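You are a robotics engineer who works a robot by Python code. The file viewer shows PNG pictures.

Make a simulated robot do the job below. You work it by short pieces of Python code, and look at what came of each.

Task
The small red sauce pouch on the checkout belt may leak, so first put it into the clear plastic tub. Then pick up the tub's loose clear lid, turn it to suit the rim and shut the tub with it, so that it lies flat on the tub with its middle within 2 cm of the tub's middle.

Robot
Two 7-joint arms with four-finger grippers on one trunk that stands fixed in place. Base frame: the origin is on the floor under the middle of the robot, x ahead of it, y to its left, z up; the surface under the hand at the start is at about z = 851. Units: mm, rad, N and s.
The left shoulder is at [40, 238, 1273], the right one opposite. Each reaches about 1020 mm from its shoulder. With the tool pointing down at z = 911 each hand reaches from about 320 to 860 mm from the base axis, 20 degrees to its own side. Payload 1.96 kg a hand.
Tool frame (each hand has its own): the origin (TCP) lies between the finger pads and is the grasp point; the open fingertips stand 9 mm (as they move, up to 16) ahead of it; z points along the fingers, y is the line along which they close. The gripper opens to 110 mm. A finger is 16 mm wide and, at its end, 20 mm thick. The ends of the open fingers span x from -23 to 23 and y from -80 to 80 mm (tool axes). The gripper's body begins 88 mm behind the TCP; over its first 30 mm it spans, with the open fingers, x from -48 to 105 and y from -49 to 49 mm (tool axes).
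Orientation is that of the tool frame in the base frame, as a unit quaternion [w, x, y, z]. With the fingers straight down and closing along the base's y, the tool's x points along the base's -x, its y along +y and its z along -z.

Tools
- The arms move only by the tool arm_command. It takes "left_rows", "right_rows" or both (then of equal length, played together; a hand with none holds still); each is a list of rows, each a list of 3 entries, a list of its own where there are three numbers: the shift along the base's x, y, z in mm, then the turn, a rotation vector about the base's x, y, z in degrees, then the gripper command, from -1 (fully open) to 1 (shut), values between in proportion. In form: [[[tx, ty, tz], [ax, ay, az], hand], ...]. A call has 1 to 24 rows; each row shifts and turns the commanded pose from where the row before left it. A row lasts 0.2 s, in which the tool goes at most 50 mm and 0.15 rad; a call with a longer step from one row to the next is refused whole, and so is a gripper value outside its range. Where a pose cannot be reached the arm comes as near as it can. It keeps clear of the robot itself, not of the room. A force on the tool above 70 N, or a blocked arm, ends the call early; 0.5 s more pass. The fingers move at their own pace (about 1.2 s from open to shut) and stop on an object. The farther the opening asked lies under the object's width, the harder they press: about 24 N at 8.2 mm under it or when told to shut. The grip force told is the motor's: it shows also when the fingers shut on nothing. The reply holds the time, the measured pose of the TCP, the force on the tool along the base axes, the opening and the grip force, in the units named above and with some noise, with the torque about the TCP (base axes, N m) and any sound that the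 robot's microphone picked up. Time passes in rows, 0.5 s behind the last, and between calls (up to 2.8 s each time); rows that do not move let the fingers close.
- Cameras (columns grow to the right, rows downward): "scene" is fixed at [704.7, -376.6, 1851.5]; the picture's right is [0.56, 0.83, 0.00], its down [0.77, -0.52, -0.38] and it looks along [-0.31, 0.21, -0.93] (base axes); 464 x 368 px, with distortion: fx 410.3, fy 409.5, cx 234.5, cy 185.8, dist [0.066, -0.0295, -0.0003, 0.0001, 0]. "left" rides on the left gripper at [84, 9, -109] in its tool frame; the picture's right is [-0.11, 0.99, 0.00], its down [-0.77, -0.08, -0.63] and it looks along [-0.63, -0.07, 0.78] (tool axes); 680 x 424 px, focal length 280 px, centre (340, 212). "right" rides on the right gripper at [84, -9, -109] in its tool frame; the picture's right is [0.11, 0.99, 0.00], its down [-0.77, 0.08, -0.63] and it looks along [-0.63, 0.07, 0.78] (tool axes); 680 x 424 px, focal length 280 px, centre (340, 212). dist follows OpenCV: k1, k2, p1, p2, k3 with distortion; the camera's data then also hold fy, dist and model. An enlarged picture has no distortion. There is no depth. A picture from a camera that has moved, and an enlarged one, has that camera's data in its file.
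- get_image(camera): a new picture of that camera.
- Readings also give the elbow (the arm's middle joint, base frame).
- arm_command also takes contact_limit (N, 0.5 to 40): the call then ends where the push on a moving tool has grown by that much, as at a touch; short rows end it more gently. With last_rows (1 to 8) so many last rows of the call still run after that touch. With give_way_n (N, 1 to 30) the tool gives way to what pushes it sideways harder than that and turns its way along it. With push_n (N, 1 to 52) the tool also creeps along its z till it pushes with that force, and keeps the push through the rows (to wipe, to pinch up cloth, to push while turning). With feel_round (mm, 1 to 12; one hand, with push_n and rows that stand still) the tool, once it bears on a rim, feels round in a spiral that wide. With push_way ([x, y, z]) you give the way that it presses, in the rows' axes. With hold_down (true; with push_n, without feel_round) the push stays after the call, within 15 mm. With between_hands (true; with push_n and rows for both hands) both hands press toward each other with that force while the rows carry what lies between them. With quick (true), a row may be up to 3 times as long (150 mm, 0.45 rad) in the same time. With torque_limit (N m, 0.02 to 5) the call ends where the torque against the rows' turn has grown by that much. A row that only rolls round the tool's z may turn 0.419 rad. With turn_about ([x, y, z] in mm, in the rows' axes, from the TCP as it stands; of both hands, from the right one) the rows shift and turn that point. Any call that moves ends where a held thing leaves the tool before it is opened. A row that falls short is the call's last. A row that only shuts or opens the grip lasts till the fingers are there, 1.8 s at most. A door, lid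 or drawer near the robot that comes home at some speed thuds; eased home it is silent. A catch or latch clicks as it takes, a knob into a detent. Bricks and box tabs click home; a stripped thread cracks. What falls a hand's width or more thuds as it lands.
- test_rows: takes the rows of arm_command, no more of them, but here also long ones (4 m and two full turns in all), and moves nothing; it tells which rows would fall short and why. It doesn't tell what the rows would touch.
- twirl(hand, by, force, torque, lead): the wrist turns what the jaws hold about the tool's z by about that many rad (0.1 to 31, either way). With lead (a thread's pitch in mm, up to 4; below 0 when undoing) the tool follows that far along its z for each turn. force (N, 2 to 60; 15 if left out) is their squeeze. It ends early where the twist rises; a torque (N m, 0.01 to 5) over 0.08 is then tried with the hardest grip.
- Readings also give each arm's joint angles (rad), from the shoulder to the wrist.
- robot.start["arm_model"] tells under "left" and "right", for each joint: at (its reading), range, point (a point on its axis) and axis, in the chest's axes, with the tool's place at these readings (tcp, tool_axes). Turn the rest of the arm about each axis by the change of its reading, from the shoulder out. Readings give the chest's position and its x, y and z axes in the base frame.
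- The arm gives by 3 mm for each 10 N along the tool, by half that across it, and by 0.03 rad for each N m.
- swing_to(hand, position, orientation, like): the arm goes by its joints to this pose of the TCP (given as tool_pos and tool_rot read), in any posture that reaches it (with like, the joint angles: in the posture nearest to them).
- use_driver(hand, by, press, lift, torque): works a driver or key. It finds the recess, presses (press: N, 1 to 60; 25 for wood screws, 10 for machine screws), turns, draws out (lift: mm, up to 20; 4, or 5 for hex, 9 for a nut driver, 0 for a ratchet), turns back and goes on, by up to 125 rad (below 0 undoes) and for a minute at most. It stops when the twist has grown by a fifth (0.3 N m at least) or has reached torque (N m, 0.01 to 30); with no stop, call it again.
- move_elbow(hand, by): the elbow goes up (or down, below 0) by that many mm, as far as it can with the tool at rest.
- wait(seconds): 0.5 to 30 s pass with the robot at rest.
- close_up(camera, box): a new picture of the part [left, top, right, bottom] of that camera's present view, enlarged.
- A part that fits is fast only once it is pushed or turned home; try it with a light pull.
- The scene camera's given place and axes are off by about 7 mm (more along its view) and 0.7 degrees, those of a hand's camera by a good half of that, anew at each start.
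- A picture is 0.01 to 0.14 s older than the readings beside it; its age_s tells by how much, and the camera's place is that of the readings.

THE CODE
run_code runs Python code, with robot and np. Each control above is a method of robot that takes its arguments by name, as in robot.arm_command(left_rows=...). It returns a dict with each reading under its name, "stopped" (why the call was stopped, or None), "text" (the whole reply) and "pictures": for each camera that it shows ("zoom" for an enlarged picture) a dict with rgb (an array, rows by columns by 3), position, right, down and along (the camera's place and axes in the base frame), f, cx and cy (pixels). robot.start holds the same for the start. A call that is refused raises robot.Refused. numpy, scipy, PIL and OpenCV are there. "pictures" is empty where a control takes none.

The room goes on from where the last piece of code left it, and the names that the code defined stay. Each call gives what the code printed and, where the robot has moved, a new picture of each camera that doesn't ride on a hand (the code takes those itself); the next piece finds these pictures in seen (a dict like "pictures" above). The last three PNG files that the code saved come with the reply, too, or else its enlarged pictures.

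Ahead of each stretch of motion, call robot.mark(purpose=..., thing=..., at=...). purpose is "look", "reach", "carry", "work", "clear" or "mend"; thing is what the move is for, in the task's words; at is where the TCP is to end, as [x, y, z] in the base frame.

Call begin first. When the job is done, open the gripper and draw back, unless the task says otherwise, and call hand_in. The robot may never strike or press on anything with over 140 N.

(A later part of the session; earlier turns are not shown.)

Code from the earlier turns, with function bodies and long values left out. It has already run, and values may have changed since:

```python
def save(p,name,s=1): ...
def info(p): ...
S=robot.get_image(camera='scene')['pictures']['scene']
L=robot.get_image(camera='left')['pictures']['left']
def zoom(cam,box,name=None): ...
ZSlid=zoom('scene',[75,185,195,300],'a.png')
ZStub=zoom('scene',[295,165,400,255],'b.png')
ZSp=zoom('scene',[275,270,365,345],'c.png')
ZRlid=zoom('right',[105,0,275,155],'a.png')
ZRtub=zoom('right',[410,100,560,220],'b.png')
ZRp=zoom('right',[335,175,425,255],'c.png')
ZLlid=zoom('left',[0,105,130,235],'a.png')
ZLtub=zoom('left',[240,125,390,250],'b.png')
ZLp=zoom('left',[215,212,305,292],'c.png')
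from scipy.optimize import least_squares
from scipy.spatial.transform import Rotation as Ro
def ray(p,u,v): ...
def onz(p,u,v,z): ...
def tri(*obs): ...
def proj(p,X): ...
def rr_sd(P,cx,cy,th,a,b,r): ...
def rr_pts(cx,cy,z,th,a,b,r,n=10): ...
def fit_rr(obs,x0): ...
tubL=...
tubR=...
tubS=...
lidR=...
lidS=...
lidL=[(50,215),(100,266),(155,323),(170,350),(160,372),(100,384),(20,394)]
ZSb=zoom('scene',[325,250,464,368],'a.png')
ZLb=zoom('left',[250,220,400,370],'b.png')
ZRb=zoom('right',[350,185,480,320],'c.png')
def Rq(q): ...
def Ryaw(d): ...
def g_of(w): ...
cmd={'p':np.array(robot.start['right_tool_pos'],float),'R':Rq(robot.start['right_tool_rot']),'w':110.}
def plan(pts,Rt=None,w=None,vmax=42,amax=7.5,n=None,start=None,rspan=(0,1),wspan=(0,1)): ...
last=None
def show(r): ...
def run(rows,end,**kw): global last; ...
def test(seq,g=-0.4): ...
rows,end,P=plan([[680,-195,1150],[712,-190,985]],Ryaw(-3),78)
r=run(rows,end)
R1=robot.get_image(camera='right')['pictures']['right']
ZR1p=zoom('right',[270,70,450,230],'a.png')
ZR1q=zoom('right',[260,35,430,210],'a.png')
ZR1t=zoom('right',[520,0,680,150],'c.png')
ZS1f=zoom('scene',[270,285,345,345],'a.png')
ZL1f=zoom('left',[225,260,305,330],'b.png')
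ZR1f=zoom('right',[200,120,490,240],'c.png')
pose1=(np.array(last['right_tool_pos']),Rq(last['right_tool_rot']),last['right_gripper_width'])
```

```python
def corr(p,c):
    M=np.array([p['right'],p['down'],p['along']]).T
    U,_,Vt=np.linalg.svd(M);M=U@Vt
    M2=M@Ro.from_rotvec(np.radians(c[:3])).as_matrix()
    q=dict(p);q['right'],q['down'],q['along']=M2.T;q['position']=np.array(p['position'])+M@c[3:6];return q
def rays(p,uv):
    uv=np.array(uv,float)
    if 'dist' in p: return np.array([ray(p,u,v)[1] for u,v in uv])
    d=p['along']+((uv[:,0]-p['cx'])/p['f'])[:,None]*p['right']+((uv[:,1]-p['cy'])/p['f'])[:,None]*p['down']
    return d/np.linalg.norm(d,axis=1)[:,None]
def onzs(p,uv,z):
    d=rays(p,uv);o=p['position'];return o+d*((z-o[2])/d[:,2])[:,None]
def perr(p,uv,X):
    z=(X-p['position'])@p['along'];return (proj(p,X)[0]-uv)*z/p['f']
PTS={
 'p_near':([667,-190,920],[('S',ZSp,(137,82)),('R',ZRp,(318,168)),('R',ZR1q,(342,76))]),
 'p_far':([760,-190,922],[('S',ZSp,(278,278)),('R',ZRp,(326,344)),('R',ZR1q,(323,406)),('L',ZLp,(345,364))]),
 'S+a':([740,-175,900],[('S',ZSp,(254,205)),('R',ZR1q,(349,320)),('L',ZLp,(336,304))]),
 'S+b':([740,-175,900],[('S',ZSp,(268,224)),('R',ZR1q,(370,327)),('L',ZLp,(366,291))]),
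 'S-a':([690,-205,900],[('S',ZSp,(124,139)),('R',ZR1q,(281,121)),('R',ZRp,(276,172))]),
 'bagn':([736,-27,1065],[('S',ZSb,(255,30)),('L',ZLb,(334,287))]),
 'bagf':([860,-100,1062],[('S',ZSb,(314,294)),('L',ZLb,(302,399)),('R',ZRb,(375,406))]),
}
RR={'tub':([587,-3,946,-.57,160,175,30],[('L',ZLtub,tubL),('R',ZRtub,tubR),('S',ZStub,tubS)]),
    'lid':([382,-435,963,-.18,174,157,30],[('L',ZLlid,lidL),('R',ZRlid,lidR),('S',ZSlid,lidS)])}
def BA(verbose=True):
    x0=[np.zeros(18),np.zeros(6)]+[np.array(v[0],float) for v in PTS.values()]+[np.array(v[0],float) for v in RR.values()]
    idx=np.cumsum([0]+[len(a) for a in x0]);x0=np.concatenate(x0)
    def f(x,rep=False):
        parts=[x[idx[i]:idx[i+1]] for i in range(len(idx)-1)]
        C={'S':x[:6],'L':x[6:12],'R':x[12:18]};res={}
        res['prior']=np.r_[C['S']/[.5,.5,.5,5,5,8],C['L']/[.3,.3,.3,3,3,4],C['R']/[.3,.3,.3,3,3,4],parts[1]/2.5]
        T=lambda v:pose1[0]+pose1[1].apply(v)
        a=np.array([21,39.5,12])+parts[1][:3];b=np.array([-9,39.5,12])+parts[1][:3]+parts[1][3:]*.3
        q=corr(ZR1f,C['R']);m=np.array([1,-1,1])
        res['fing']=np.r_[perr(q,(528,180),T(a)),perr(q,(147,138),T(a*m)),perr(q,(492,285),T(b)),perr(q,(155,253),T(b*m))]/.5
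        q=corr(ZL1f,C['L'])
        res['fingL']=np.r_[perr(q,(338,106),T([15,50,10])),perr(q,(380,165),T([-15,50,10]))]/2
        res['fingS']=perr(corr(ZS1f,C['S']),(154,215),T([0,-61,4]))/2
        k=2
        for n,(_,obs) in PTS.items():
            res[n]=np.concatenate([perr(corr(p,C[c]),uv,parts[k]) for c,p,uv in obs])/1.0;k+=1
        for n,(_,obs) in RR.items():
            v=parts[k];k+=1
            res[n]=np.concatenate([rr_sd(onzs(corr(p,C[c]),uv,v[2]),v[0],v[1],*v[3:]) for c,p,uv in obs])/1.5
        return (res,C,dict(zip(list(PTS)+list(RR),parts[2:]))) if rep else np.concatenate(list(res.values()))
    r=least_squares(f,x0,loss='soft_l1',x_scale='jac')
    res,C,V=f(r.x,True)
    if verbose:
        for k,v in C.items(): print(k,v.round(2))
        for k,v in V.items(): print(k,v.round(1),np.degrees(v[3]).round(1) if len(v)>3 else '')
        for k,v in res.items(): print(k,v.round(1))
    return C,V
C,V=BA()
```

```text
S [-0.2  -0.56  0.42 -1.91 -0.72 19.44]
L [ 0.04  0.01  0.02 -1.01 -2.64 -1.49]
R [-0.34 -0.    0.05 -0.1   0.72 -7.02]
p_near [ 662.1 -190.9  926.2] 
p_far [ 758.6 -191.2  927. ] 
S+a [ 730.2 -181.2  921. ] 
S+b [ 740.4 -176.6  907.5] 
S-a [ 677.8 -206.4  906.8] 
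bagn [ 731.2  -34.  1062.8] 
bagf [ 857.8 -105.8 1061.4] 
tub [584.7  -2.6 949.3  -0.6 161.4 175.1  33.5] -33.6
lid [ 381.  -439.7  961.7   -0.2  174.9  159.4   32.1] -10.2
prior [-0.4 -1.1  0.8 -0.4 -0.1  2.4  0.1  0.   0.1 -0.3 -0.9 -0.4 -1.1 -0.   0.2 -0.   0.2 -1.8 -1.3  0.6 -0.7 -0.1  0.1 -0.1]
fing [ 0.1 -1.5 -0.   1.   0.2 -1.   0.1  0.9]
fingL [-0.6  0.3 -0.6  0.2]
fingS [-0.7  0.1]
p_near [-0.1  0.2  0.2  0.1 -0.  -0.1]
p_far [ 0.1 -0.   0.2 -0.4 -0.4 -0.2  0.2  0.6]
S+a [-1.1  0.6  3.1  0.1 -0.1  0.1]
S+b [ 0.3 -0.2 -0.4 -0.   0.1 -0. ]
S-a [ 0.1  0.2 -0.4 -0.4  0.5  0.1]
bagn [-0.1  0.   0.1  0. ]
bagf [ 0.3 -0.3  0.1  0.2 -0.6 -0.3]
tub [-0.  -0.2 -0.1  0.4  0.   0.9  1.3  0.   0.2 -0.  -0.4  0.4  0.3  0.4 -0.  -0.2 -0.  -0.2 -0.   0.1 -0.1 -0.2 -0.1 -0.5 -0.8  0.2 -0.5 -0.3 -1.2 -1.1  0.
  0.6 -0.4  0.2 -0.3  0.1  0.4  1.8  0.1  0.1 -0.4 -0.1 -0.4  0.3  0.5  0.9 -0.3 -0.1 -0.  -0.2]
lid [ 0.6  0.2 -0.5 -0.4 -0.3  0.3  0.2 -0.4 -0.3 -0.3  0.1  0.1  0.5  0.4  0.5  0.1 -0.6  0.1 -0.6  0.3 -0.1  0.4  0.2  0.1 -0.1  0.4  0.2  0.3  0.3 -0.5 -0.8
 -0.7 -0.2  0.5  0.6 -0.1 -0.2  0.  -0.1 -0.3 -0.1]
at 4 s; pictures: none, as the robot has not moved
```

```python
cS=lambda p:corr(p,C['S']);cL=lambda p:corr(p,C['L']);cR=lambda p:corr(p,C['R'])
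tb=V['tub']
def loc(X,v=None):
    v=tb if v is None else v
    c,s=np.cos(v[3]),np.sin(v[3]);X=np.atleast_2d(X);d=X[:,:2]-v[:2];return np.c_[d@[c,s],d@[-s,c],X[:,2]].round(1)
print('inner rim L',loc(onzs(cL(ZLtub),[(174,150),(165,250),(300,120),(420,152),(510,210),(480,300),(250,356)],949)))
print('inner rim S',loc(onzs(cS(ZStub),[(92,110),(100,220),(220,66),(358,110),(372,220),(240,298)],949)))
print('floor S',loc(onzs(cS(ZStub),[(180,152),(288,220)],854)))
print('floor L',loc(onzs(cL(ZLtub),[(233,120),(320,222),(350,67),(448,160)],854)))
print('floor R',loc(onzs(cR(ZRtub),[(185,130),(200,233),(330,97),(335,205)],854)))
print(tri((cS(ZStub),280,155),(cR(ZRtub),397,150)),tri((cL(ZLtub),412,250),(cR(ZRtub),275,268)),tri((cL(ZLtub),228,212),(cR(ZR1t),515,128)))
for z in (870,880,890): print(z,onzs(cR(ZR1q),[(243,140),(424,140),(255,290),(400,270)],z).round(1).tolist(),onzs(cR(ZRp),[(242,130),(377,140)],z).round(1).tolist())
print(tri((cS(ZSp),(254),(205)),(cL(ZLp),336,304)))
# tomato picture on the -y side, seen at the silhouette
for uv in [(105,180),(130,215),(165,270),(118,190)]:
    o,d=ray(cS(ZSp),*uv);print((o+d*(-191-27-o[1])/d[1]).round(1))
for uv in [(358,160),(375,212),(362,120),(400,190),(290,205)]:
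    o,d=ray(cL(ZLp),*uv);print((o+d*(-191+27-o[1])/d[1]).round(1))
```

```text
inner rim L [[-39.7 -72.7 949. ]
 [ 13.5 -71.8 949. ]
 [-66.8 -24.3 949. ]
 [-64.7  26.8 949. ]
 [-46.5  72.1 949. ]
 [  5.4  74.1 949. ]
 [ 68.4 -25.5 949. ]]
inner rim S [[-41.2 -73.7 949. ]
 [ 22.5 -74.4 949. ]
 [-66.7  -0.1 949. ]
 [-39.3  73.2 949. ]
 [ 24.3  72.  949. ]
 [ 66.6  -3.8 949. ]]
floor S [[-49.7  -3.9 854. ]
 [ -5.8  56.2 854. ]]
floor L [[ -4.5 -58.3 854. ]
 [ 47.2  -2.6 854. ]
 [-49.   -5.6 854. ]
 [ -9.7  56.2 854. ]]
floor R [[  2.2 -54.5 854. ]
 [ 50.8  -2.7 854. ]
 [-49.4   4.7 854. ]
 [ -0.7  56.8 854. ]]
(array([577.8,  66.9, 864. ]), [0.8, 0.8]) (array([652. ,  13.5, 861.5]), [0.5, 0.5]) (array([611.3, -47.6, 907. ]), [37.9, 37.9])
870 [[694.5, -220.1, 870.0], [691.5, -161.0, 870.0], [748.6, -217.0, 870.0], [737.8, -163.4, 870.0]] [[682.2, -219.0, 870.0], [694.6, -161.1, 870.0]]
880 [[691.5, -219.1, 880.0], [688.7, -162.5, 880.0], [743.3, -216.2, 880.0], [732.9, -164.8, 880.0]] [[674.7, -219.1, 880.0], [686.8, -162.3, 880.0]]
890 [[688.5, -218.1, 890.0], [685.8, -164.1, 890.0], [738.0, -215.3, 890.0], [728.1, -166.3, 890.0]] [[667.2, -219.2, 890.0], [679.0, -163.5, 890.0]]
(array([ 730. , -180.4,  921.5]), [0.5, 0.5])
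[ 686.3 -218.   871.8]
[ 704.5 -218.   872.5]
[ 732.1 -218.   863.7]
[ 693.  -218.   885.2]
[ 697.9 -164.   878.4]
[ 716.6 -164.   889.7]
[ 693.2 -164.   860.1]
[ 728.6 -164.   866.9]
[ 669.4 -164.   927.9]
at 4 s; pictures: none, as the robot has not moved
```

```python
robot.mark(purpose='reach',thing='red sauce pouch',at=[711,-190,883])
rows,end,P=plan([[711.5,-189.8,950],[711.5,-189.8,883]],Ryaw(-0.5),78,vmax=28)
rows+=[[[0,0,0],[0,0,0],g_of(52)]];end['w']=52
print(robot.test_rows(right_rows=rows)['text'])
r=run(rows,end)
R2=robot.get_image(camera='right')['pictures']['right'];save(R2,'r.png',1.5)
ZL2=zoom('left',[200,200,330,310],'b.png')
```

```text
every row is in reach
t 6.5 stopped None | pos [711.9, -190.0, 882.9] yaw/pitch/roll [-0.69  0.34  0.  ] F [-1.1, -1.4, 0.1] T [0.03, -0.02, 0.01] w 53.3 gf 2.9
    right joints allow a turn about the tool's z of: [6.109, -0.175]
at 7 s; pictures: scene, r.png, b.png
```

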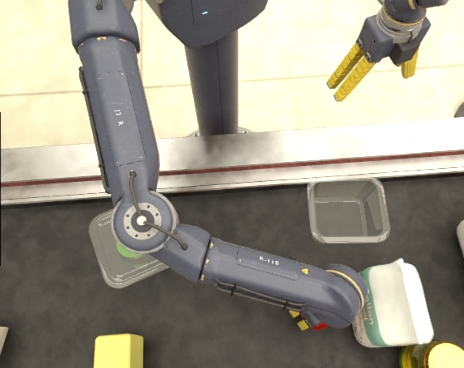

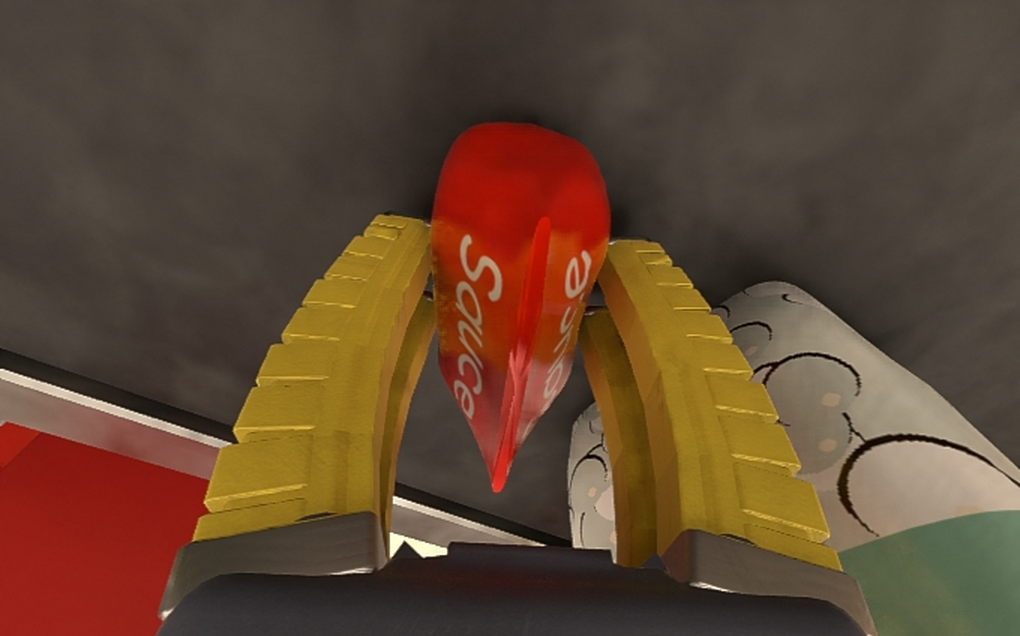

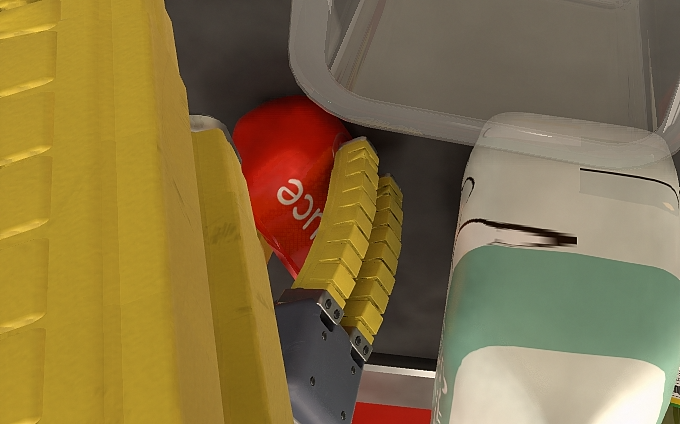

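```python
r=run([[[0,0,0],[0,0,0],g_of(47.5)]],dict(w=47.5))
rows,end,P=plan([[711,-191,1020],[650,-200,1010],[585,-130,1015],[585,-3,1005]],Ryaw(-33),None,vmax=36,rspan=(.2,1))
Rr=cmd['R']
box=np.array([[x,y,0] for x,y in [(48,20),(48,-20),(-48,20),(-48,-20),(23,56),(-23,56),(23,-56),(-23,-56)]])
for i,row in enumerate(rows):
    Rr=Ro.from_rotvec(np.radians(row[1]))*Rr;B=P[i+1]+Rr.apply(box)
    print(P[i+1].round(),'bag',rr_sd(B,794.5,-70,np.radians(-29.6),152,100,10).min().round(),'tub',rr_sd(B,*tb[:2],*tb[3:]).min().round(),'bottom z',(P[i+1][2]-32).round())
print(robot.test_rows(right_rows=rows)['text'])
R2=robot.get_image(camera='right')['pictures']['right'];save(R2,'r.png',1.5)
```

```text
t 8.0 stopped None | pos [711.9, -190.0, 883.0] yaw/pitch/roll [-0.69  0.34  0.  ] F [0.1, -1.0, 0.0] T [-0.02, 0.0, 0.05] w 50.1 gf 6.7
    right_mean force: [-0.41, -0.55, 0.09]
    right joints allow a turn about the tool's z of: [6.109, -0.175]
[ 711. -190.  889.] bag 35.0 tub 79.0 bottom z 857.0
[ 711. -190.  905.] bag 36.0 tub 78.0 bottom z 873.0
[ 707. -190.  933.] bag 38.0 tub 75.0 bottom z 901.0
[ 697. -190.  965.] bag 42.0 tub 68.0 bottom z 933.0
[ 677. -184.  991.] bag 47.0 tub 51.0 bottom z 959.0
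[ 651. -169. 1005.] bag 47.0 tub 24.0 bottom z 973.0
[ 627. -145. 1010.] bag 49.0 tub -6.0 bottom z 978.0
[ 609. -117. 1011.] bag 58.0 tub -33.0 bottom z 979.0
[ 597.  -86. 1010.] bag 60.0 tub -58.0 bottom z 978.0
[ 589.  -53. 1008.] bag 68.0 tub -74.0 bottom z 976.0
[ 586.  -25. 1007.] bag 79.0 tub -51.0 bottom z 975.0
[ 585.   -9. 1005.] bag 88.0 tub -37.0 bottom z 973.0
[ 585.   -3. 1005.] bag 90.0 tub -33.0 bottom z 973.0
every row is in reach
at 8 s; pictures: scene, r.png
```

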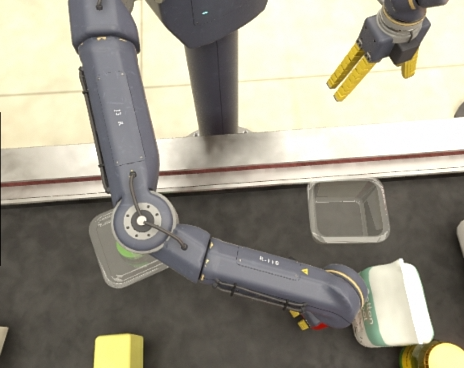

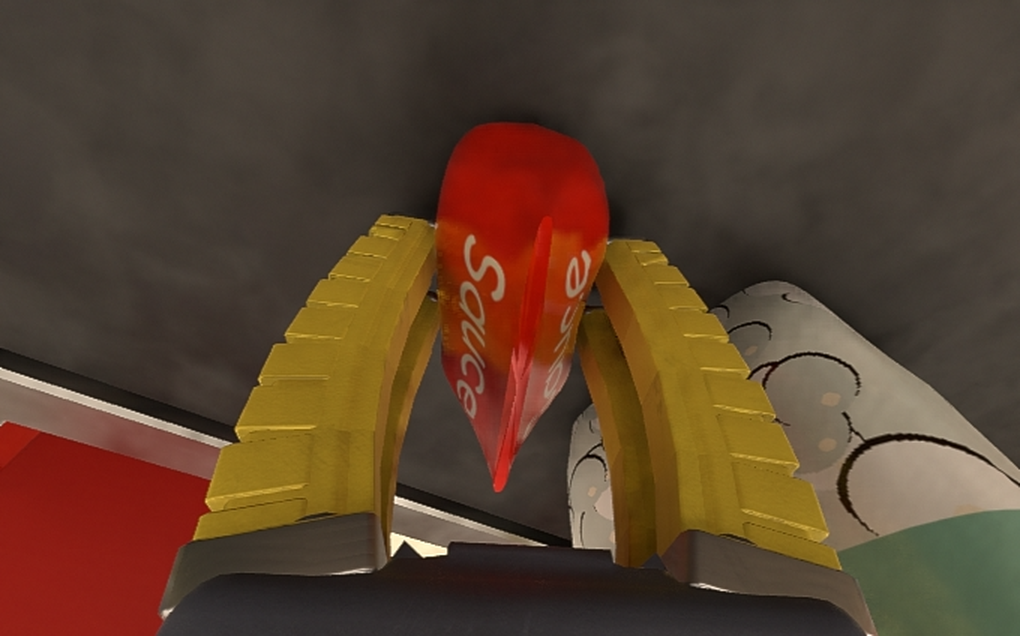

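```python
robot.mark(purpose='carry',thing='red sauce pouch',at=[585,-3,886])
cmd['w']=44.3
rows,end,P=plan([[711,-191,1020],[650,-200,1010],[585,-130,1015],[585,-3,1003]],Ryaw(-33),None,vmax=34,rspan=(.2,1))
rows=[[[0,0,0],[0,0,0],g_of(44.3)]]+rows
r=run(rows,end)
R3=robot.get_image(camera='right')['pictures']['right'];save(R3,'r.png',1.5)
L3=robot.get_image(camera='left')['pictures']['left'];save(L3,'l.png',1.5)
```

```text
t 10.1 stopped stopped in row 9 (right hand): the held thing left the tool; the commanded pose is now the measured one | pos [615.8, -130.7, 1010.4] yaw/pitch/roll [-16.68  -0.21  -0.15] F [-0.7, 0.9, 0.1] T [-0.02, 0.01, -0.02] w 45.1 gf 3.8
    right joints allow a turn about the tool's z of: [5.76, -0.698]
    heard: thud
    stopped in row 9 (right hand): the held thing left the tool; the commanded pose is now the measured one
at 11 s; pictures: scene, r.png, l.png
```

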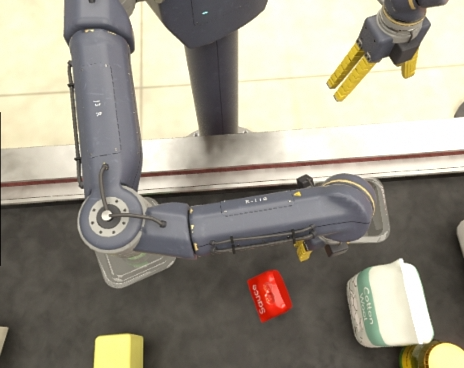

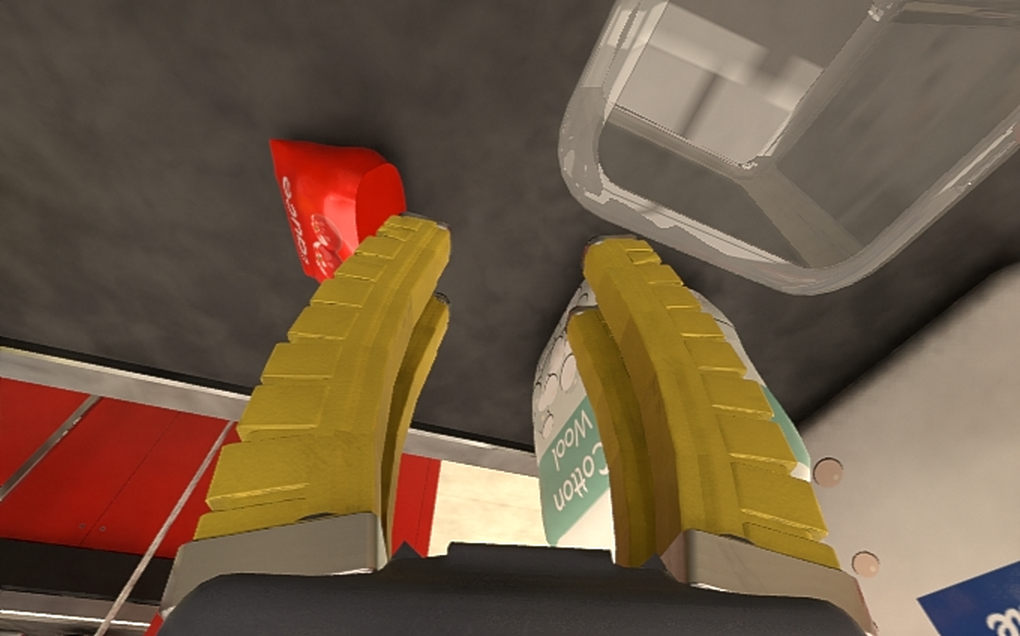

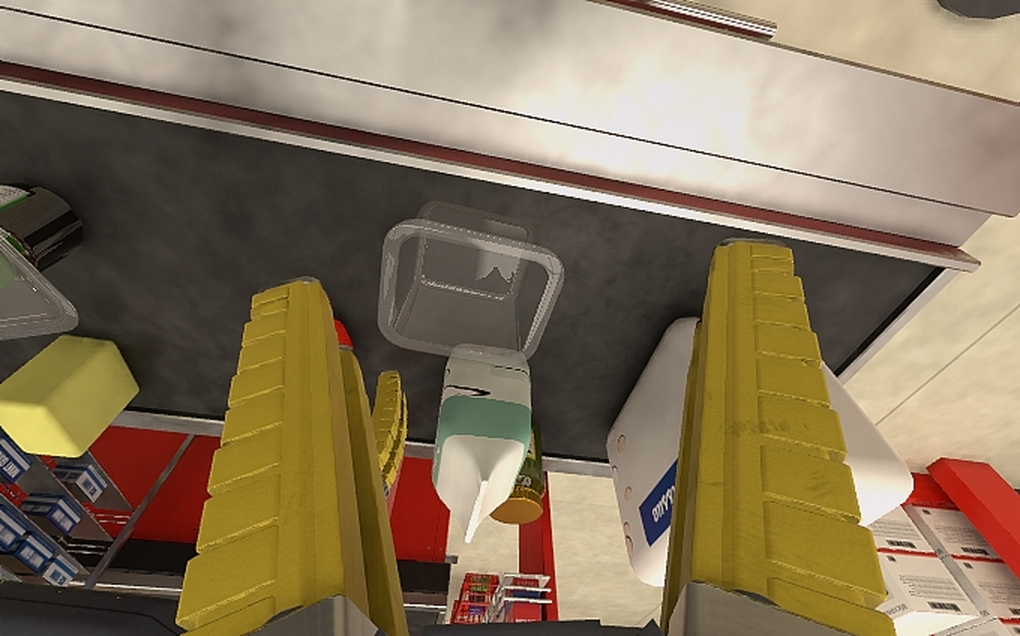

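```python
cmd['R']=Rq(last['right_tool_rot']);cmd['p']=np.array(last['right_tool_pos'],float)
ZSp3=zoom('scene',[230,260,310,330],'a.png')
ZRp3=zoom('right',[150,75,310,205],'b.png')
ZRt3=zoom('right',[350,0,680,210],'c.png')
```

```text
at 13 s; pictures: a.png, b.png, c.png
```

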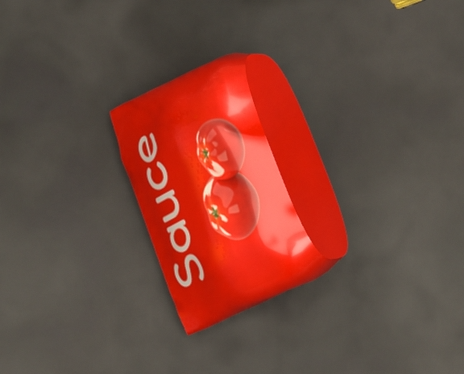

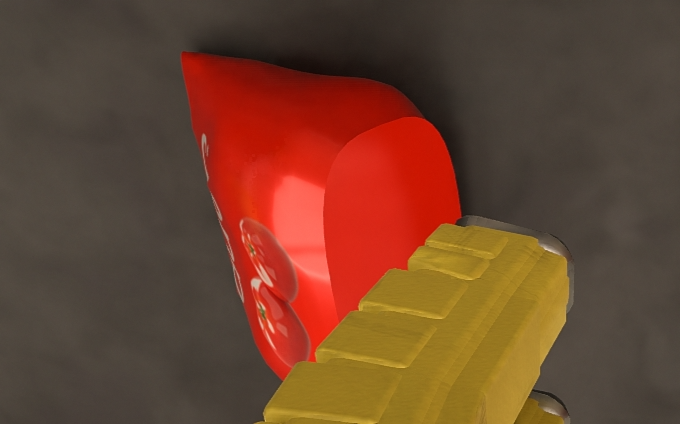

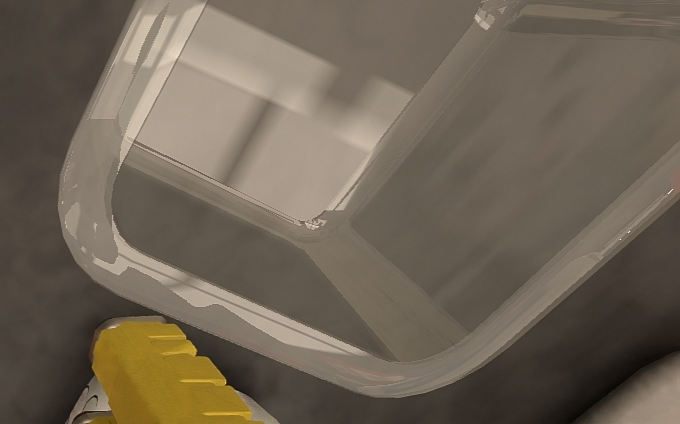

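```python
PTS['q_near']=([620,-260,860],[('S',ZSp3,(110,112)),('R',ZRp3,(182,53))])
PTS['tom1']=([640,-240,900],[('S',ZSp3,(205,152)),('R',ZRp3,(250,247))])
PTS['tom2']=([660,-240,900],[('S',ZSp3,(215,213)),('R',ZRp3,(263,313))])
tubR3=[(128,5),(100,68),(70,140),(59,200),(66,245),(95,282),(200,330),(280,364),(345,389),(395,398),(440,386),(475,365),(570,288),(670,206)]
RR['tub'][1].append(('R',ZRt3,tubR3))
C,V=BA();tb=V['tub']
print(tri((cS(ZSp3),257,53),(cR(ZRp3),410,117)))
zs=V['q_near'][2]
print(onzs(cS(ZSp3),[(110,112),(187,334)],zs).round(1))
zb=tri((cS(ZSp3),257,53),(cR(ZRp3),410,117))[0][2]
print(onzs(cS(ZSp3),[(257,53),(337,260)],zb).round(1))
print(onzs(cS(ZSp3),[(225,56),(190,74),(150,94),(320,274),(280,296),(240,313)],875).round(1))
```

```text
S [-0.19 -0.58  0.37 -2.04 -0.86 17.8 ]
L [ 0.02  0.03 -0.01 -0.84 -3.22 -2.17]
R [-0.26 -0.02  0.03 -0.05  1.31 -7.95]
p_near [ 662.1 -190.9  925.9] 
p_far [ 758.9 -191.1  926.7] 
S+a [ 730.4 -181.1  920.8] 
S+b [ 740.6 -176.6  907.2] 
S-a [ 677.8 -206.5  906.4] 
bagn [ 731.2  -33.7 1062.7] 
bagf [ 858.1 -105.5 1061.3] 
q_near [ 580.1 -272.5  855.3] 
tom1 [ 620.9 -254.2  901.6] 
tom2 [ 643.  -264.2  896.2] 
tub [584.3  -2.2 949.1  -0.6 161.8 175.8  34.8] -33.6
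lid [ 380.6 -440.5  961.4   -0.2  175.4  159.9   32.2] -10.2
prior [-0.4 -1.2  0.7 -0.4 -0.2  2.2  0.1  0.1 -0.  -0.3 -1.1 -0.5 -0.9 -0.1  0.1 -0.   0.4 -2.  -1.3  0.7 -0.9 -0.1  0.1 -0.1]
fing [ 0.  -1.4 -0.   1.   0.2 -1.   0.1  0.8]
fingL [-0.7  0.4 -0.7  0.3]
fingS [-0.8  0. ]
p_near [-0.1  0.1  0.2  0.1 -0.  -0.1]
p_far [ 0.   0.   0.2 -0.2 -0.3 -0.5  0.2  0.6]
S+a [-1.1  0.6  3.1 -0.  -0.   0.2]
S+b [ 0.3 -0.2 -0.4 -0.1  0.1  0. ]
S-a [ 0.1  0.2 -0.4 -0.3  0.5  0.1]
bagn [-0.1  0.   0.1  0.1]
bagf [ 0.2 -0.3  0.1  0.2 -0.5 -0.2]
q_near [ 0.2  0.1 -0.1 -0.2]
tom1 [-0. -0.  0.  0.]
tom2 [ 0.3  0.1 -0.2 -0.1]
tub [-0.2 -0.4 -0.3  0.6  0.2  0.9  1.3  0.2  0.1 -0.2 -0.3  0.6  0.3  0.3 -0.2 -0.2  0.1 -0.2 -0.  -0.1 -0.2 -0.3  0.1 -0.3 -0.8  0.1 -0.5 -0.2 -1.  -0.9 -0.2
  0.4 -0.5  0.2 -0.3  0.   0.4  2.1  0.3  0.1 -0.4  0.1 -0.3  0.2  0.4  1.1 -0.1 -0.2 -0.1 -0.   0.9  0.7  0.1 -0.8 -0.5 -0.3  0.1  0.2 -0.3 -0.  -0.2 -1.
 -0.1  0.9]
lid [ 0.6  0.2 -0.6 -0.4 -0.2  0.3  0.2 -0.3 -0.2 -0.2  0.1  0.1  0.6  0.5  0.6  0.1 -0.6  0.1 -0.6  0.3 -0.1  0.4  0.3  0.2 -0.1  0.3  0.1  0.2  0.3 -0.6 -0.9
 -0.8 -0.2  0.4  0.6 -0.1 -0.2  0.  -0.1 -0.3 -0.2]
(array([ 599.7, -207.5,  881.4]), [2.3, 2.3])
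[[ 579.9 -272.6  855.3]
 [ 673.9 -298.2  855.3]]
[[ 597.9 -208.9  881.4]
 [ 685.6 -231.9  881.4]]
[[ 590.5 -220.   875. ]
 [ 588.3 -237.   875. ]
 [ 585.6 -256.1  875. ]
 [ 686.  -240.1  875. ]
 [ 683.8 -259.1  875. ]
 [ 679.9 -276.8  875. ]]
at 13 s; pictures: none, as the robot has not moved
```

```python
print('yellow box',tri((cS(S),143,338),(cL(L),110/1.5,342/1.5)), onzs(cS(S),[(143,338),(95,338),(143,366)],851).round(), onzs(cS(S),[(130,336),(95,338),(130,366)],950).round())
print(onzs(cL(L),[(110/1.5,342/1.5),(138/1.5,390/1.5),(60/1.5,337/1.5)],851).round())
th=np.radians(-14.7);e1=np.array([np.cos(th),np.sin(th),0]);e2=np.array([-np.sin(th),np.cos(th),0]);ez=np.array([0,0,1.])
def Rlean(a): return Ro.from_rotvec(np.radians(a)*e1)*Ryaw(np.degrees(th)-90)   # a>0: hand leans to -e2
print(Rlean(55).as_matrix().round(2))
G=np.array([635.6,-248,879.]);print(G@e1)
zt=Rlean(55).apply([0,0,1]);PG=G-55*zt+[0,0,12]
def test2(seq,g=-0.6):
    st=dict(cmd);rows=[]
    for p,Rr in seq:
        rows.append([list(map(float,np.array(p)-st['p'])),list(map(float,np.degrees((Rr*st['R'].inv()).as_rotvec()))),g]);st={'p':np.array(p,float),'R':Rr}
    print(robot.test_rows(right_rows=rows)['text'])
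test2([(PG,Rlean(55)),(G,Rlean(55)),(G+[0,0,25],Rlean(50)),([640,-315,905],Rlean(-43)),([640,-315,887],Rlean(-43)),([650,-275,965],Rlean(-35)),([640,-315,975],Ryaw(-15)),([640,-315,885],Ryaw(-15))])
```

```text
yellow box (array([ 550.1, -536.3,  856.4]), [2.3, 2.3]) [[ 551. -536.  851.]
 [ 491. -624.  851.]
 [ 601. -563.  851.]] [[ 548. -540.  950.]
 [ 512. -599.  950.]
 [ 596. -565.  950.]]
[[ 551. -546.  851.]
 [ 642. -595.  851.]
 [ 521. -604.  851.]]
[[ 0.15  0.97  0.21]
 [ 0.55 -0.25  0.79]
 [ 0.82  0.   -0.57]]
677.7273539213792
every row is in reach
at 13 s; pictures: scene
```

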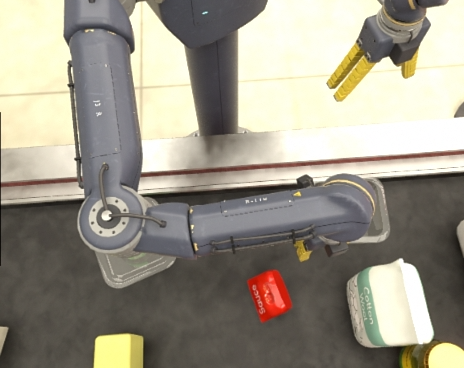

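```python
o,d=ray(cL(L),78/1.5,458/1.5);t_=((np.array([642,-595])-o[:2])@d[:2])/(d[:2]@d[:2]);top=o+t_*d;print('box top',top.round())
assert top[2]<975
robot.mark(purpose='mend',thing='red sauce pouch',at=[float(x) for x in G])
rows,end,P=plan([[615,-280,1015],PG],Rlean(55),110,vmax=30,amax=7.8,wspan=(.1,.8))
print(len(rows),robot.test_rows(right_rows=rows)['text'])
r=run(rows,end);print(r['right_elbow'],r['right_joint angles'])
R4=robot.get_image(camera='right')['pictures']['right'];save(R4,'r.png',1.5)
ZS4=zoom('scene',[190,235,320,345],'a.png')
```

```text
box top [ 643. -595.  971.]
16 every row is in reach
t 16.5 stopped None | pos [622.7, -291.6, 922.7] yaw/pitch/roll [-98.59 -12.04  53.94] F [-0.1, 0.4, 0.2] T [0.02, 0.01, 0.01] w 110.0 gf 0.1
    right joints allow a turn about the tool's z of: [5.061, -1.396]
[237.7, -547.0, 1024.8] [0.592, 0.813, -0.531, 1.497, -1.775, 1.433, -1.527]
at 17 s; pictures: scene, r.png, a.png
```

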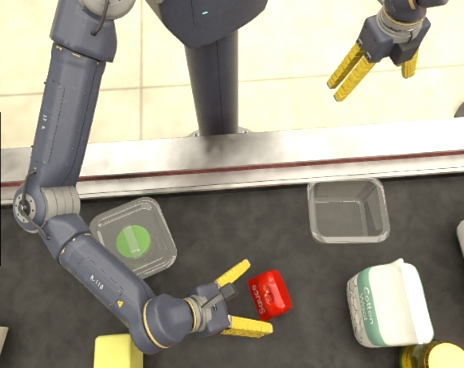

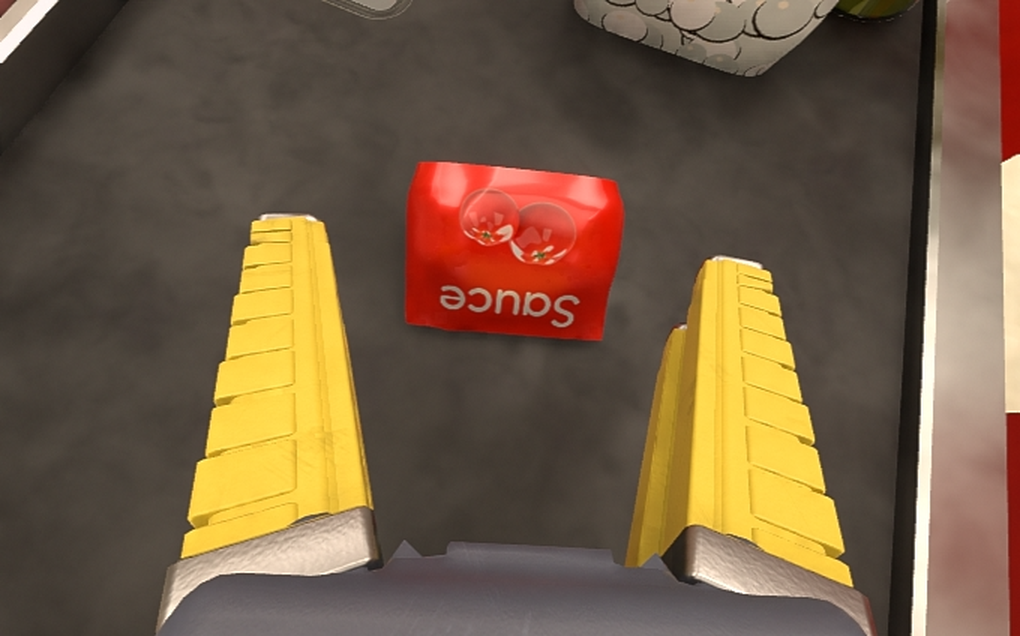

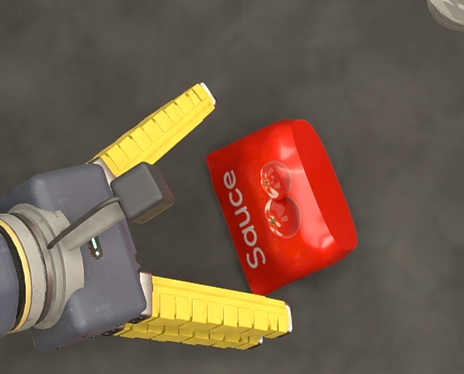

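```python
AM=robot.start['arm_model']['right'];chest=np.array([0,0,1273.5])
def fk(q):
    Rr=Ro.identity();t=np.zeros(3);pts=[];axs=[]
    for i in range(7):
        p=np.array(AM['point'][i]);a=np.array(AM['axis'][i]);a=a/np.linalg.norm(a)
        pts.append(Rr.apply(p)+t+chest);axs.append(Rr.apply(a))
        Ri=Ro.from_rotvec(a*(q[i]-AM['at'][i]));t=t+Rr.apply(p-Ri.apply(p));Rr=Rr*Ri
    return np.array(pts),np.array(axs),Rr.apply(AM['tcp'])+t+chest,Rr*Ro.from_matrix(np.array(AM['tool_axes']).T)
pts,axs,tcp,Rt=fk(last['right_joint angles']);print(pts.round(),axs.round(2),tcp.round(1))
ZSlid4=zoom('scene',[75,185,195,300],'a.png')
L4=robot.get_image(camera='left')['pictures']['left'];save(L4,'l.png',1.5)
ZR4=zoom('right',[240,90,440,240],'b.png')
```

```text
[[  40. -161. 1274.]
 [  40. -238. 1274.]
 [  91. -335. 1198.]
 [ 240. -548. 1027.]
 [ 355. -541. 1022.]
 [ 576. -472. 1054.]
 [ 587. -429. 1022.]] [[ 0.   -1.    0.  ]
 [-0.83  0.   -0.56]
 [ 0.38 -0.73 -0.57]
 [ 0.07 -0.59  0.8 ]
 [ 0.95  0.29  0.13]
 [ 0.19  0.89  0.42]
 [ 0.21  0.79 -0.58]] [ 623.4 -292.1  922.4]
at 17 s; pictures: a.png, l.png, b.png
```

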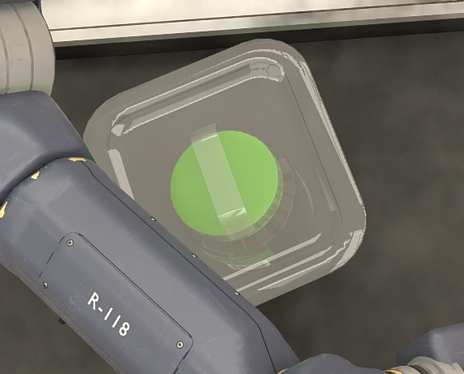

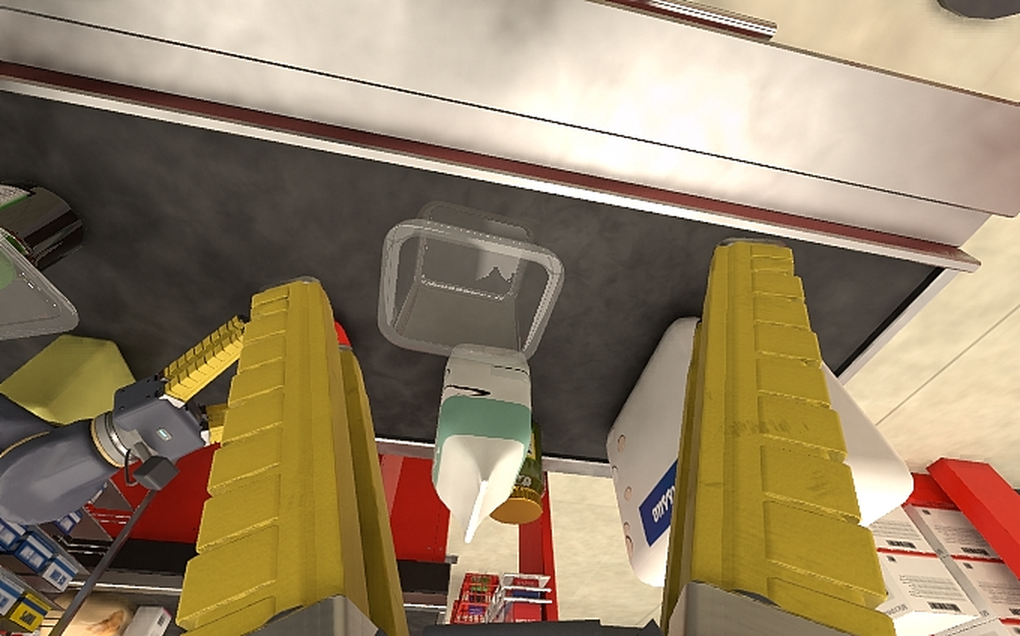

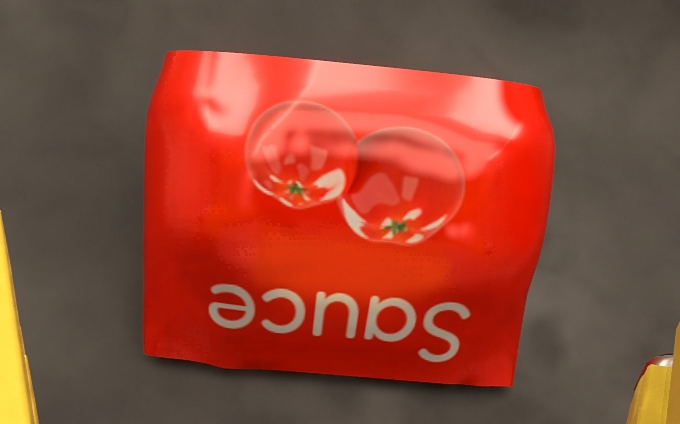

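```python
PTS['q_near'][1].append(('R',ZR4,(144,355)))
PTS['tom1'][1].append(('R',ZR4,(295,189)))
PTS['tom2'][1].append(('R',ZR4,(397,228)))
PTS['q_far']=([674,-298,855],[('S',ZSp3,(187,334)),('R',ZR4,(512,386))])
PTS.pop('S+a')
C,V=BA();tb=V['tub']
for uv,z in [((146,140),877),((555,150),877),((143,240),868),((535,260),868),((144,355),V['q_near'][2]),((512,386),V['q_far'][2])]:
    X=onzs(cR(ZR4),[uv],z)[0];print(X.round(1),(X@e1).round(1),(X@e2).round(1))
print('G',G@e1,G@e2,'now',np.array(last['right_tool_pos'])@e1)
robot.mark(purpose='mend',thing='red sauce pouch',at=[float(x) for x in G])
r=robot.move_elbow(hand='right',by=190);last=r;show(r);print(r['right_elbow'],r['right_joint angles']);print(fk(r['right_joint angles'])[0].round())
```

```text
S [-0.39 -0.59  0.27 -1.7  -1.19 19.11]
L [ 0.05  0.1  -0.07 -1.26 -3.42  0.26]
R [-0.29 -0.02 -0.07 -0.3   1.12 -4.99]
p_near [ 664.  -191.3  923.2] 
p_far [ 760.9 -191.4  924.1] 
S+b [ 742.6 -176.9  904.5] 
S-a [ 679.8 -206.9  903.6] 
bagn [ 732.5  -33.8 1060.5] 
bagf [ 859.8 -105.4 1058.9] 
q_near [ 582.3 -273.7  852.2] 
tom1 [ 623.3 -255.3  898.6] 
tom2 [ 645.3 -265.4  893.1] 
q_far [ 676.4 -299.2  854.2] 
tub [585.9  -2.7 946.4  -0.6 161.9 175.9  34.8] -33.5
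lid [ 382.7 -441.6  958.8   -0.2  175.4  160.    32.2] -10.1
prior [-0.8 -1.2  0.5 -0.3 -0.2  2.4  0.2  0.3 -0.2 -0.4 -1.1  0.1 -1.  -0.1 -0.2 -0.1  0.4 -1.2 -1.9  0.6 -0.2 -0.   0.1  0. ]
fing [ 0.4 -1.2  0.3  0.9  0.4 -0.7  0.3  0.8]
fingL [-1.2  0.9 -1.2  0.8]
fingS [-1. -1.]
p_near [-0.1  0.   0.2 -0.  -0.1 -0. ]
p_far [-0.  -0.   0.3 -0.2 -0.4 -0.4  0.3  0.6]
S+b [ 0.2 -0.3 -0.5 -0.1  0.2  0. ]
S-a [ 0.1  0.2 -0.5 -0.2  0.5  0. ]
bagn [-0.1  0.   0.1  0.1]
bagf [ 0.1 -0.2  0.2  0.2 -0.3 -0.1]
q_near [-0.1  0.3 -0.  -0.1 -0.1 -0.2]
tom1 [-0.2  0.5  0.2  0.2 -0.8 -0.2]
tom2 [-0.   0.6 -0.1 -0.1 -0.4 -0.3]
q_far [-0.1  0.1 -0.  -0.1]
tub [-0.1 -0.4 -0.3  0.6  0.3  1.   1.4  0.3  0.2 -0.1 -0.3  0.7  0.3  0.3 -0.1 -0.2  0.2 -0.2 -0.  -0.  -0.2 -0.3  0.1 -0.4 -0.9  0.1 -0.5 -0.3 -1.1 -1.  -0.3
  0.3 -0.6  0.2 -0.3  0.   0.4  2.   0.2  0.1 -0.4  0.1 -0.3  0.2  0.3  1.  -0.2 -0.2 -0.1 -0.   0.9  0.8  0.2 -0.8 -0.4 -0.3  0.1  0.3 -0.2  0.  -0.2 -1.
 -0.2  0.9]
lid [ 0.6  0.1 -0.6 -0.4 -0.3  0.3  0.1 -0.4 -0.2 -0.2  0.2  0.2  0.7  0.6  0.7  0.2 -0.5  0.2 -0.5  0.4 -0.   0.4  0.2  0.1 -0.1  0.3  0.1  0.2  0.2 -0.6 -1.
 -0.8 -0.3  0.4  0.5 -0.2 -0.2  0.  -0.1 -0.3 -0.1]
[ 592.6 -226.6  877. ] 630.7 -68.8
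[ 695.2 -244.2  877. ] 734.4 -59.8
[ 587.7 -248.9  868. ] 631.6 -91.6
[ 685.9 -270.   868. ] 732.0 -87.1
[ 582.4 -273.9  852.2] 632.8 -117.2
[ 676.4 -299.3  854.2] 730.2 -117.8
G 677.7273539213792 -78.59385311031501 now 676.3134462944679
t 19.0 stopped None | pos [622.9, -291.9, 923.1] yaw/pitch/roll [-98.52 -12.37  53.96] F [0.1, 0.6, 0.5] T [-0.01, 0.03, 0.0] w 110.0 gf 0.1
[295.0, -594.9, 1211.4] [1.367, 1.011, -1.862, 1.499, -0.702, 0.794, -1.792]
[[  40. -161. 1274.]
 [  40. -238. 1274.]
 [ 109. -351. 1259.]
 [ 294. -596. 1211.]
 [ 395. -577. 1159.]
 [ 575. -472. 1053.]
 [ 587. -429. 1022.]]
at 19 s; pictures: scene
```

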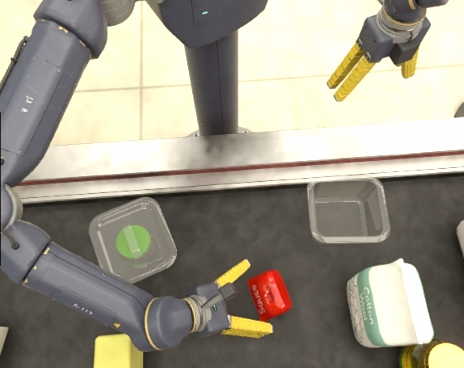

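```python
G=682.8*e1-77.5*e2+878.5*ez
robot.mark(purpose='mend',thing='red sauce pouch',at=[float(x) for x in G])
rows,end,P=plan([G-42*zt+[0,0,7],G],Rlean(55),110,vmax=18)
rows+=[[[0,0,0],[0,0,0],g_of(78)]];end['w']=78
r=run(rows,end);print(r['right_elbow'],r['right_joint angles'])
R5=robot.get_image(camera='right')['pictures']['right'];save(R5,'r.png',1.5)
ZS5=zoom('scene',[190,235,320,345],'a.png')
```

```text
t 21.9 stopped None | pos [641.4, -247.7, 877.3] yaw/pitch/roll [-98.61 -11.84  53.77] F [-0.6, -0.4, 0.2] T [0.0, 0.04, -0.01] w 89.5 gf 19.0
    right joints allow a turn about the tool's z of: [5.411, -1.396]
[326.6, -566.2, 1180.7] [1.279, 0.899, -1.826, 1.419, -0.684, 0.733, -1.796]
at 23 s; pictures: scene, r.png, a.png
```

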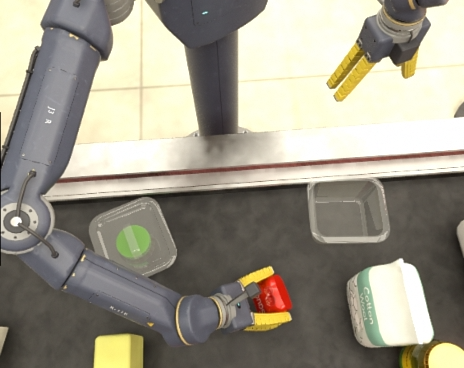

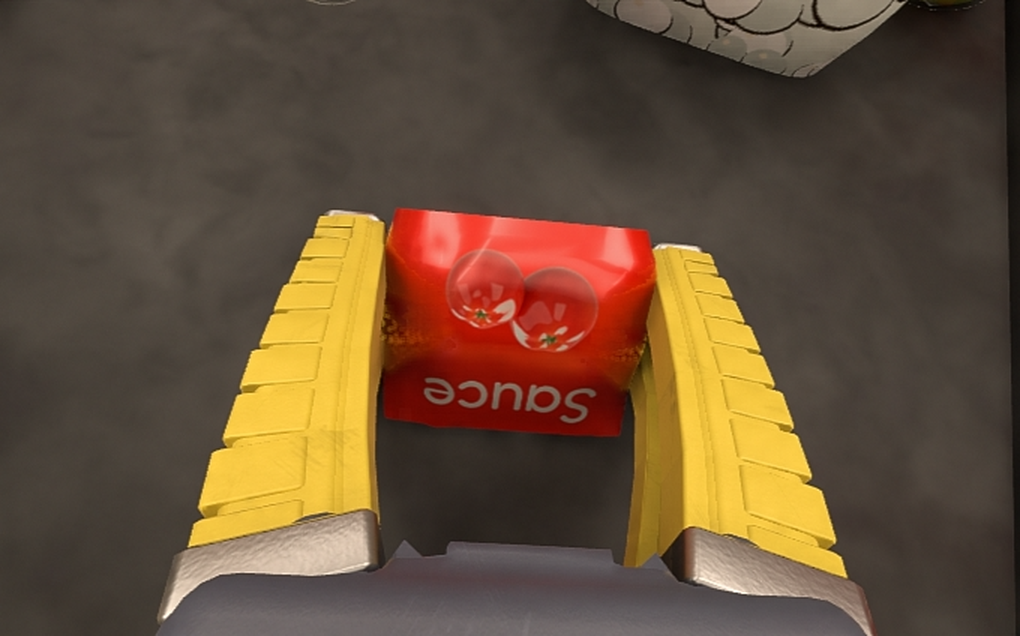

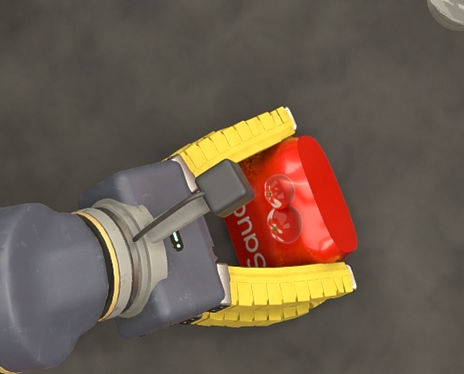

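```python
def simulate(q,rows,sub=4):
    q=np.array(q,float);_,_,p,Rr=fk(q);out=[]
    for row in rows:
        for k in range(sub):
            p=p+np.array(row[0])/sub;Rr=Ro.from_rotvec(np.radians(row[1])/sub)*Rr
            for it in range(3):
                pts,axs,t,Rc=fk(q)
                J=np.vstack([np.cross(axs,t-pts).T/1000,axs.T]);e=np.r_[(p-t)/1000,(Rr*Rc.inv()).as_rotvec()]
                q=q+J.T@np.linalg.solve(J@J.T+1e-6*np.eye(6),e)
        out.append((q.copy(),fk(q)[0]))
    return out
# check against the first move
st0={'p':np.array(robot.start['right_tool_pos'],float),'R':Rq(robot.start['right_tool_rot']),'w':110.}
rows0,_,_=plan([[680,-195,1150],[712,-190,985]],Ryaw(-3),78,start=st0)
o=simulate(robot.start['right_joint angles'],rows0);print(o[-1][0].round(2),o[-1][1][3].round(),'real [1.452, 0.476, -1.511, 1.262, -2.264, 1.871, -2.899] [443.6, -413.2, 1223.4]')
U=np.array([636,-312,900.])
rows,end,P=plan([G+[0,0,45],U+[0,0,15],U],Rlean(-43),None,vmax=20,amax=7,rspan=(.12,1))
o=simulate(last['right_joint angles'],rows)
for (q,pts),p in zip(o,P[1:]): print(p.round(),q.round(2),pts[3].round(),pts[5].round())
print(len(rows),robot.test_rows(right_rows=rows)['text'])
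```

```text
[ 1.45  0.47 -1.51  1.26 -2.28  1.87 -2.9 ] [ 446. -410. 1225.] real [1.452, 0.476, -1.511, 1.262, -2.264, 1.871, -2.899] [443.6, -413.2, 1223.4]
[ 641. -248.  879.] [ 1.28  0.9  -1.83  1.42 -0.68  0.73 -1.79] [ 325. -565. 1180.] [ 594. -430. 1011.]
[ 641. -248.  882.] [ 1.29  0.9  -1.83  1.43 -0.69  0.73 -1.79] [ 325. -566. 1182.] [ 594. -430. 1014.]
[ 641. -249.  887.] [ 1.3   0.91 -1.83  1.43 -0.69  0.73 -1.78] [ 324. -567. 1185.] [ 594. -430. 1018.]
[ 641. -251.  892.] [ 1.38  0.9  -1.91  1.46 -0.75  0.71 -1.67] [ 331. -566. 1205.] [ 597. -423. 1036.]
[ 640. -253.  897.] [ 1.5   0.87 -2.06  1.5  -0.86  0.67 -1.5 ] [ 346. -558. 1238.] [ 601. -407. 1062.]
[ 640. -256.  901.] [ 1.62  0.82 -2.19  1.53 -0.95  0.66 -1.34] [ 361. -545. 1270.] [ 606. -390. 1084.]
[ 640. -261.  905.] [ 1.72  0.76 -2.31  1.55 -1.04  0.66 -1.21] [ 376. -527. 1301.] [ 612. -372. 1103.]
[ 640. -265.  908.] [ 1.8   0.69 -2.42  1.56 -1.1   0.68 -1.09] [ 391. -504. 1329.] [ 618. -352. 1118.]
[ 639. -270.  910.] [ 1.86  0.62 -2.51  1.56 -1.16  0.72 -1.  ] [ 405. -478. 1353.] [ 624. -332. 1129.]
[ 639. -276.  911.] [ 1.9   0.54 -2.58  1.56 -1.2   0.76 -0.93] [ 418. -449. 1371.] [ 630. -312. 1137.]
[ 638. -281.  912.] [ 1.92  0.45 -2.64  1.54 -1.24  0.82 -0.88] [ 430. -419. 1385.] [ 637. -290. 1140.]
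[ 638. -287.  912.] [ 1.93  0.37 -2.7   1.52 -1.26  0.88 -0.85] [ 441. -387. 1393.] [ 644. -269. 1139.]
[ 637. -292.  912.] [ 1.93  0.3  -2.75  1.49 -1.29  0.95 -0.83] [ 450. -355. 1395.] [ 650. -248. 1135.]
[ 637. -297.  911.] [ 1.92  0.22 -2.8   1.46 -1.3   1.03 -0.82] [ 459. -323. 1393.] [ 656. -228. 1127.]
[ 637. -303.  909.] [ 1.9   0.14 -2.85  1.42 -1.32  1.11 -0.82] [ 466. -292. 1385.] [ 663. -208. 1115.]
[ 636. -308.  907.] [ 1.87  0.07 -2.9   1.37 -1.33  1.19 -0.84] [ 472. -262. 1373.] [ 668. -190. 1099.]
[ 636. -311.  903.] [ 1.84  0.01 -2.94  1.32 -1.35  1.27 -0.86] [ 476. -238. 1358.] [ 673. -175. 1082.]
[ 636. -312.  901.] [ 1.81 -0.02 -2.97  1.29 -1.35  1.32 -0.87] [ 477. -223. 1347.] [ 675. -166. 1071.]
[ 636. -312.  900.] [ 1.8  -0.03 -2.98  1.28 -1.36  1.33 -0.88] [ 478. -219. 1343.] [ 676. -162. 1067.]
19 every row is in reach
at 23 s; pictures: scene
```

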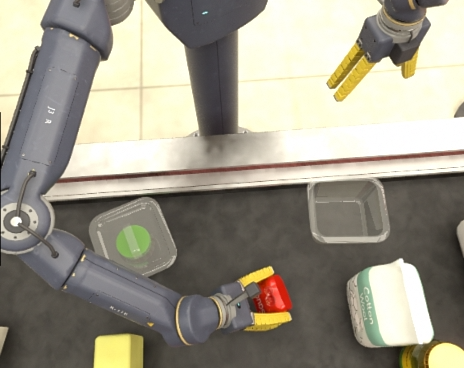

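```python
robot.mark(purpose='mend',thing='red sauce pouch',at=[636,-312,886])
r=run(rows,end);print(r['right_elbow'],r['right_joint angles'])
R6=robot.get_image(camera='right')['pictures']['right'];save(R6,'r.png',1.5)
ZS6=zoom('scene',[190,245,320,355],'a.png')
```

```text
t 26.7 stopped None | pos [635.4, -312.6, 898.2] yaw/pitch/roll [-100.97   10.11  -41.69] F [0.2, 0.6, -3.3] T [0.01, 0.0, -0.01] w 89.0 gf 18.6
    right joints allow a turn about the tool's z of: [4.363, -2.094]
[471.1, -333.7, 1287.1] [1.655, 0.274, -2.398, 1.281, -2.094, 1.855, -0.949]
at 27 s; pictures: scene, r.png, a.png
```

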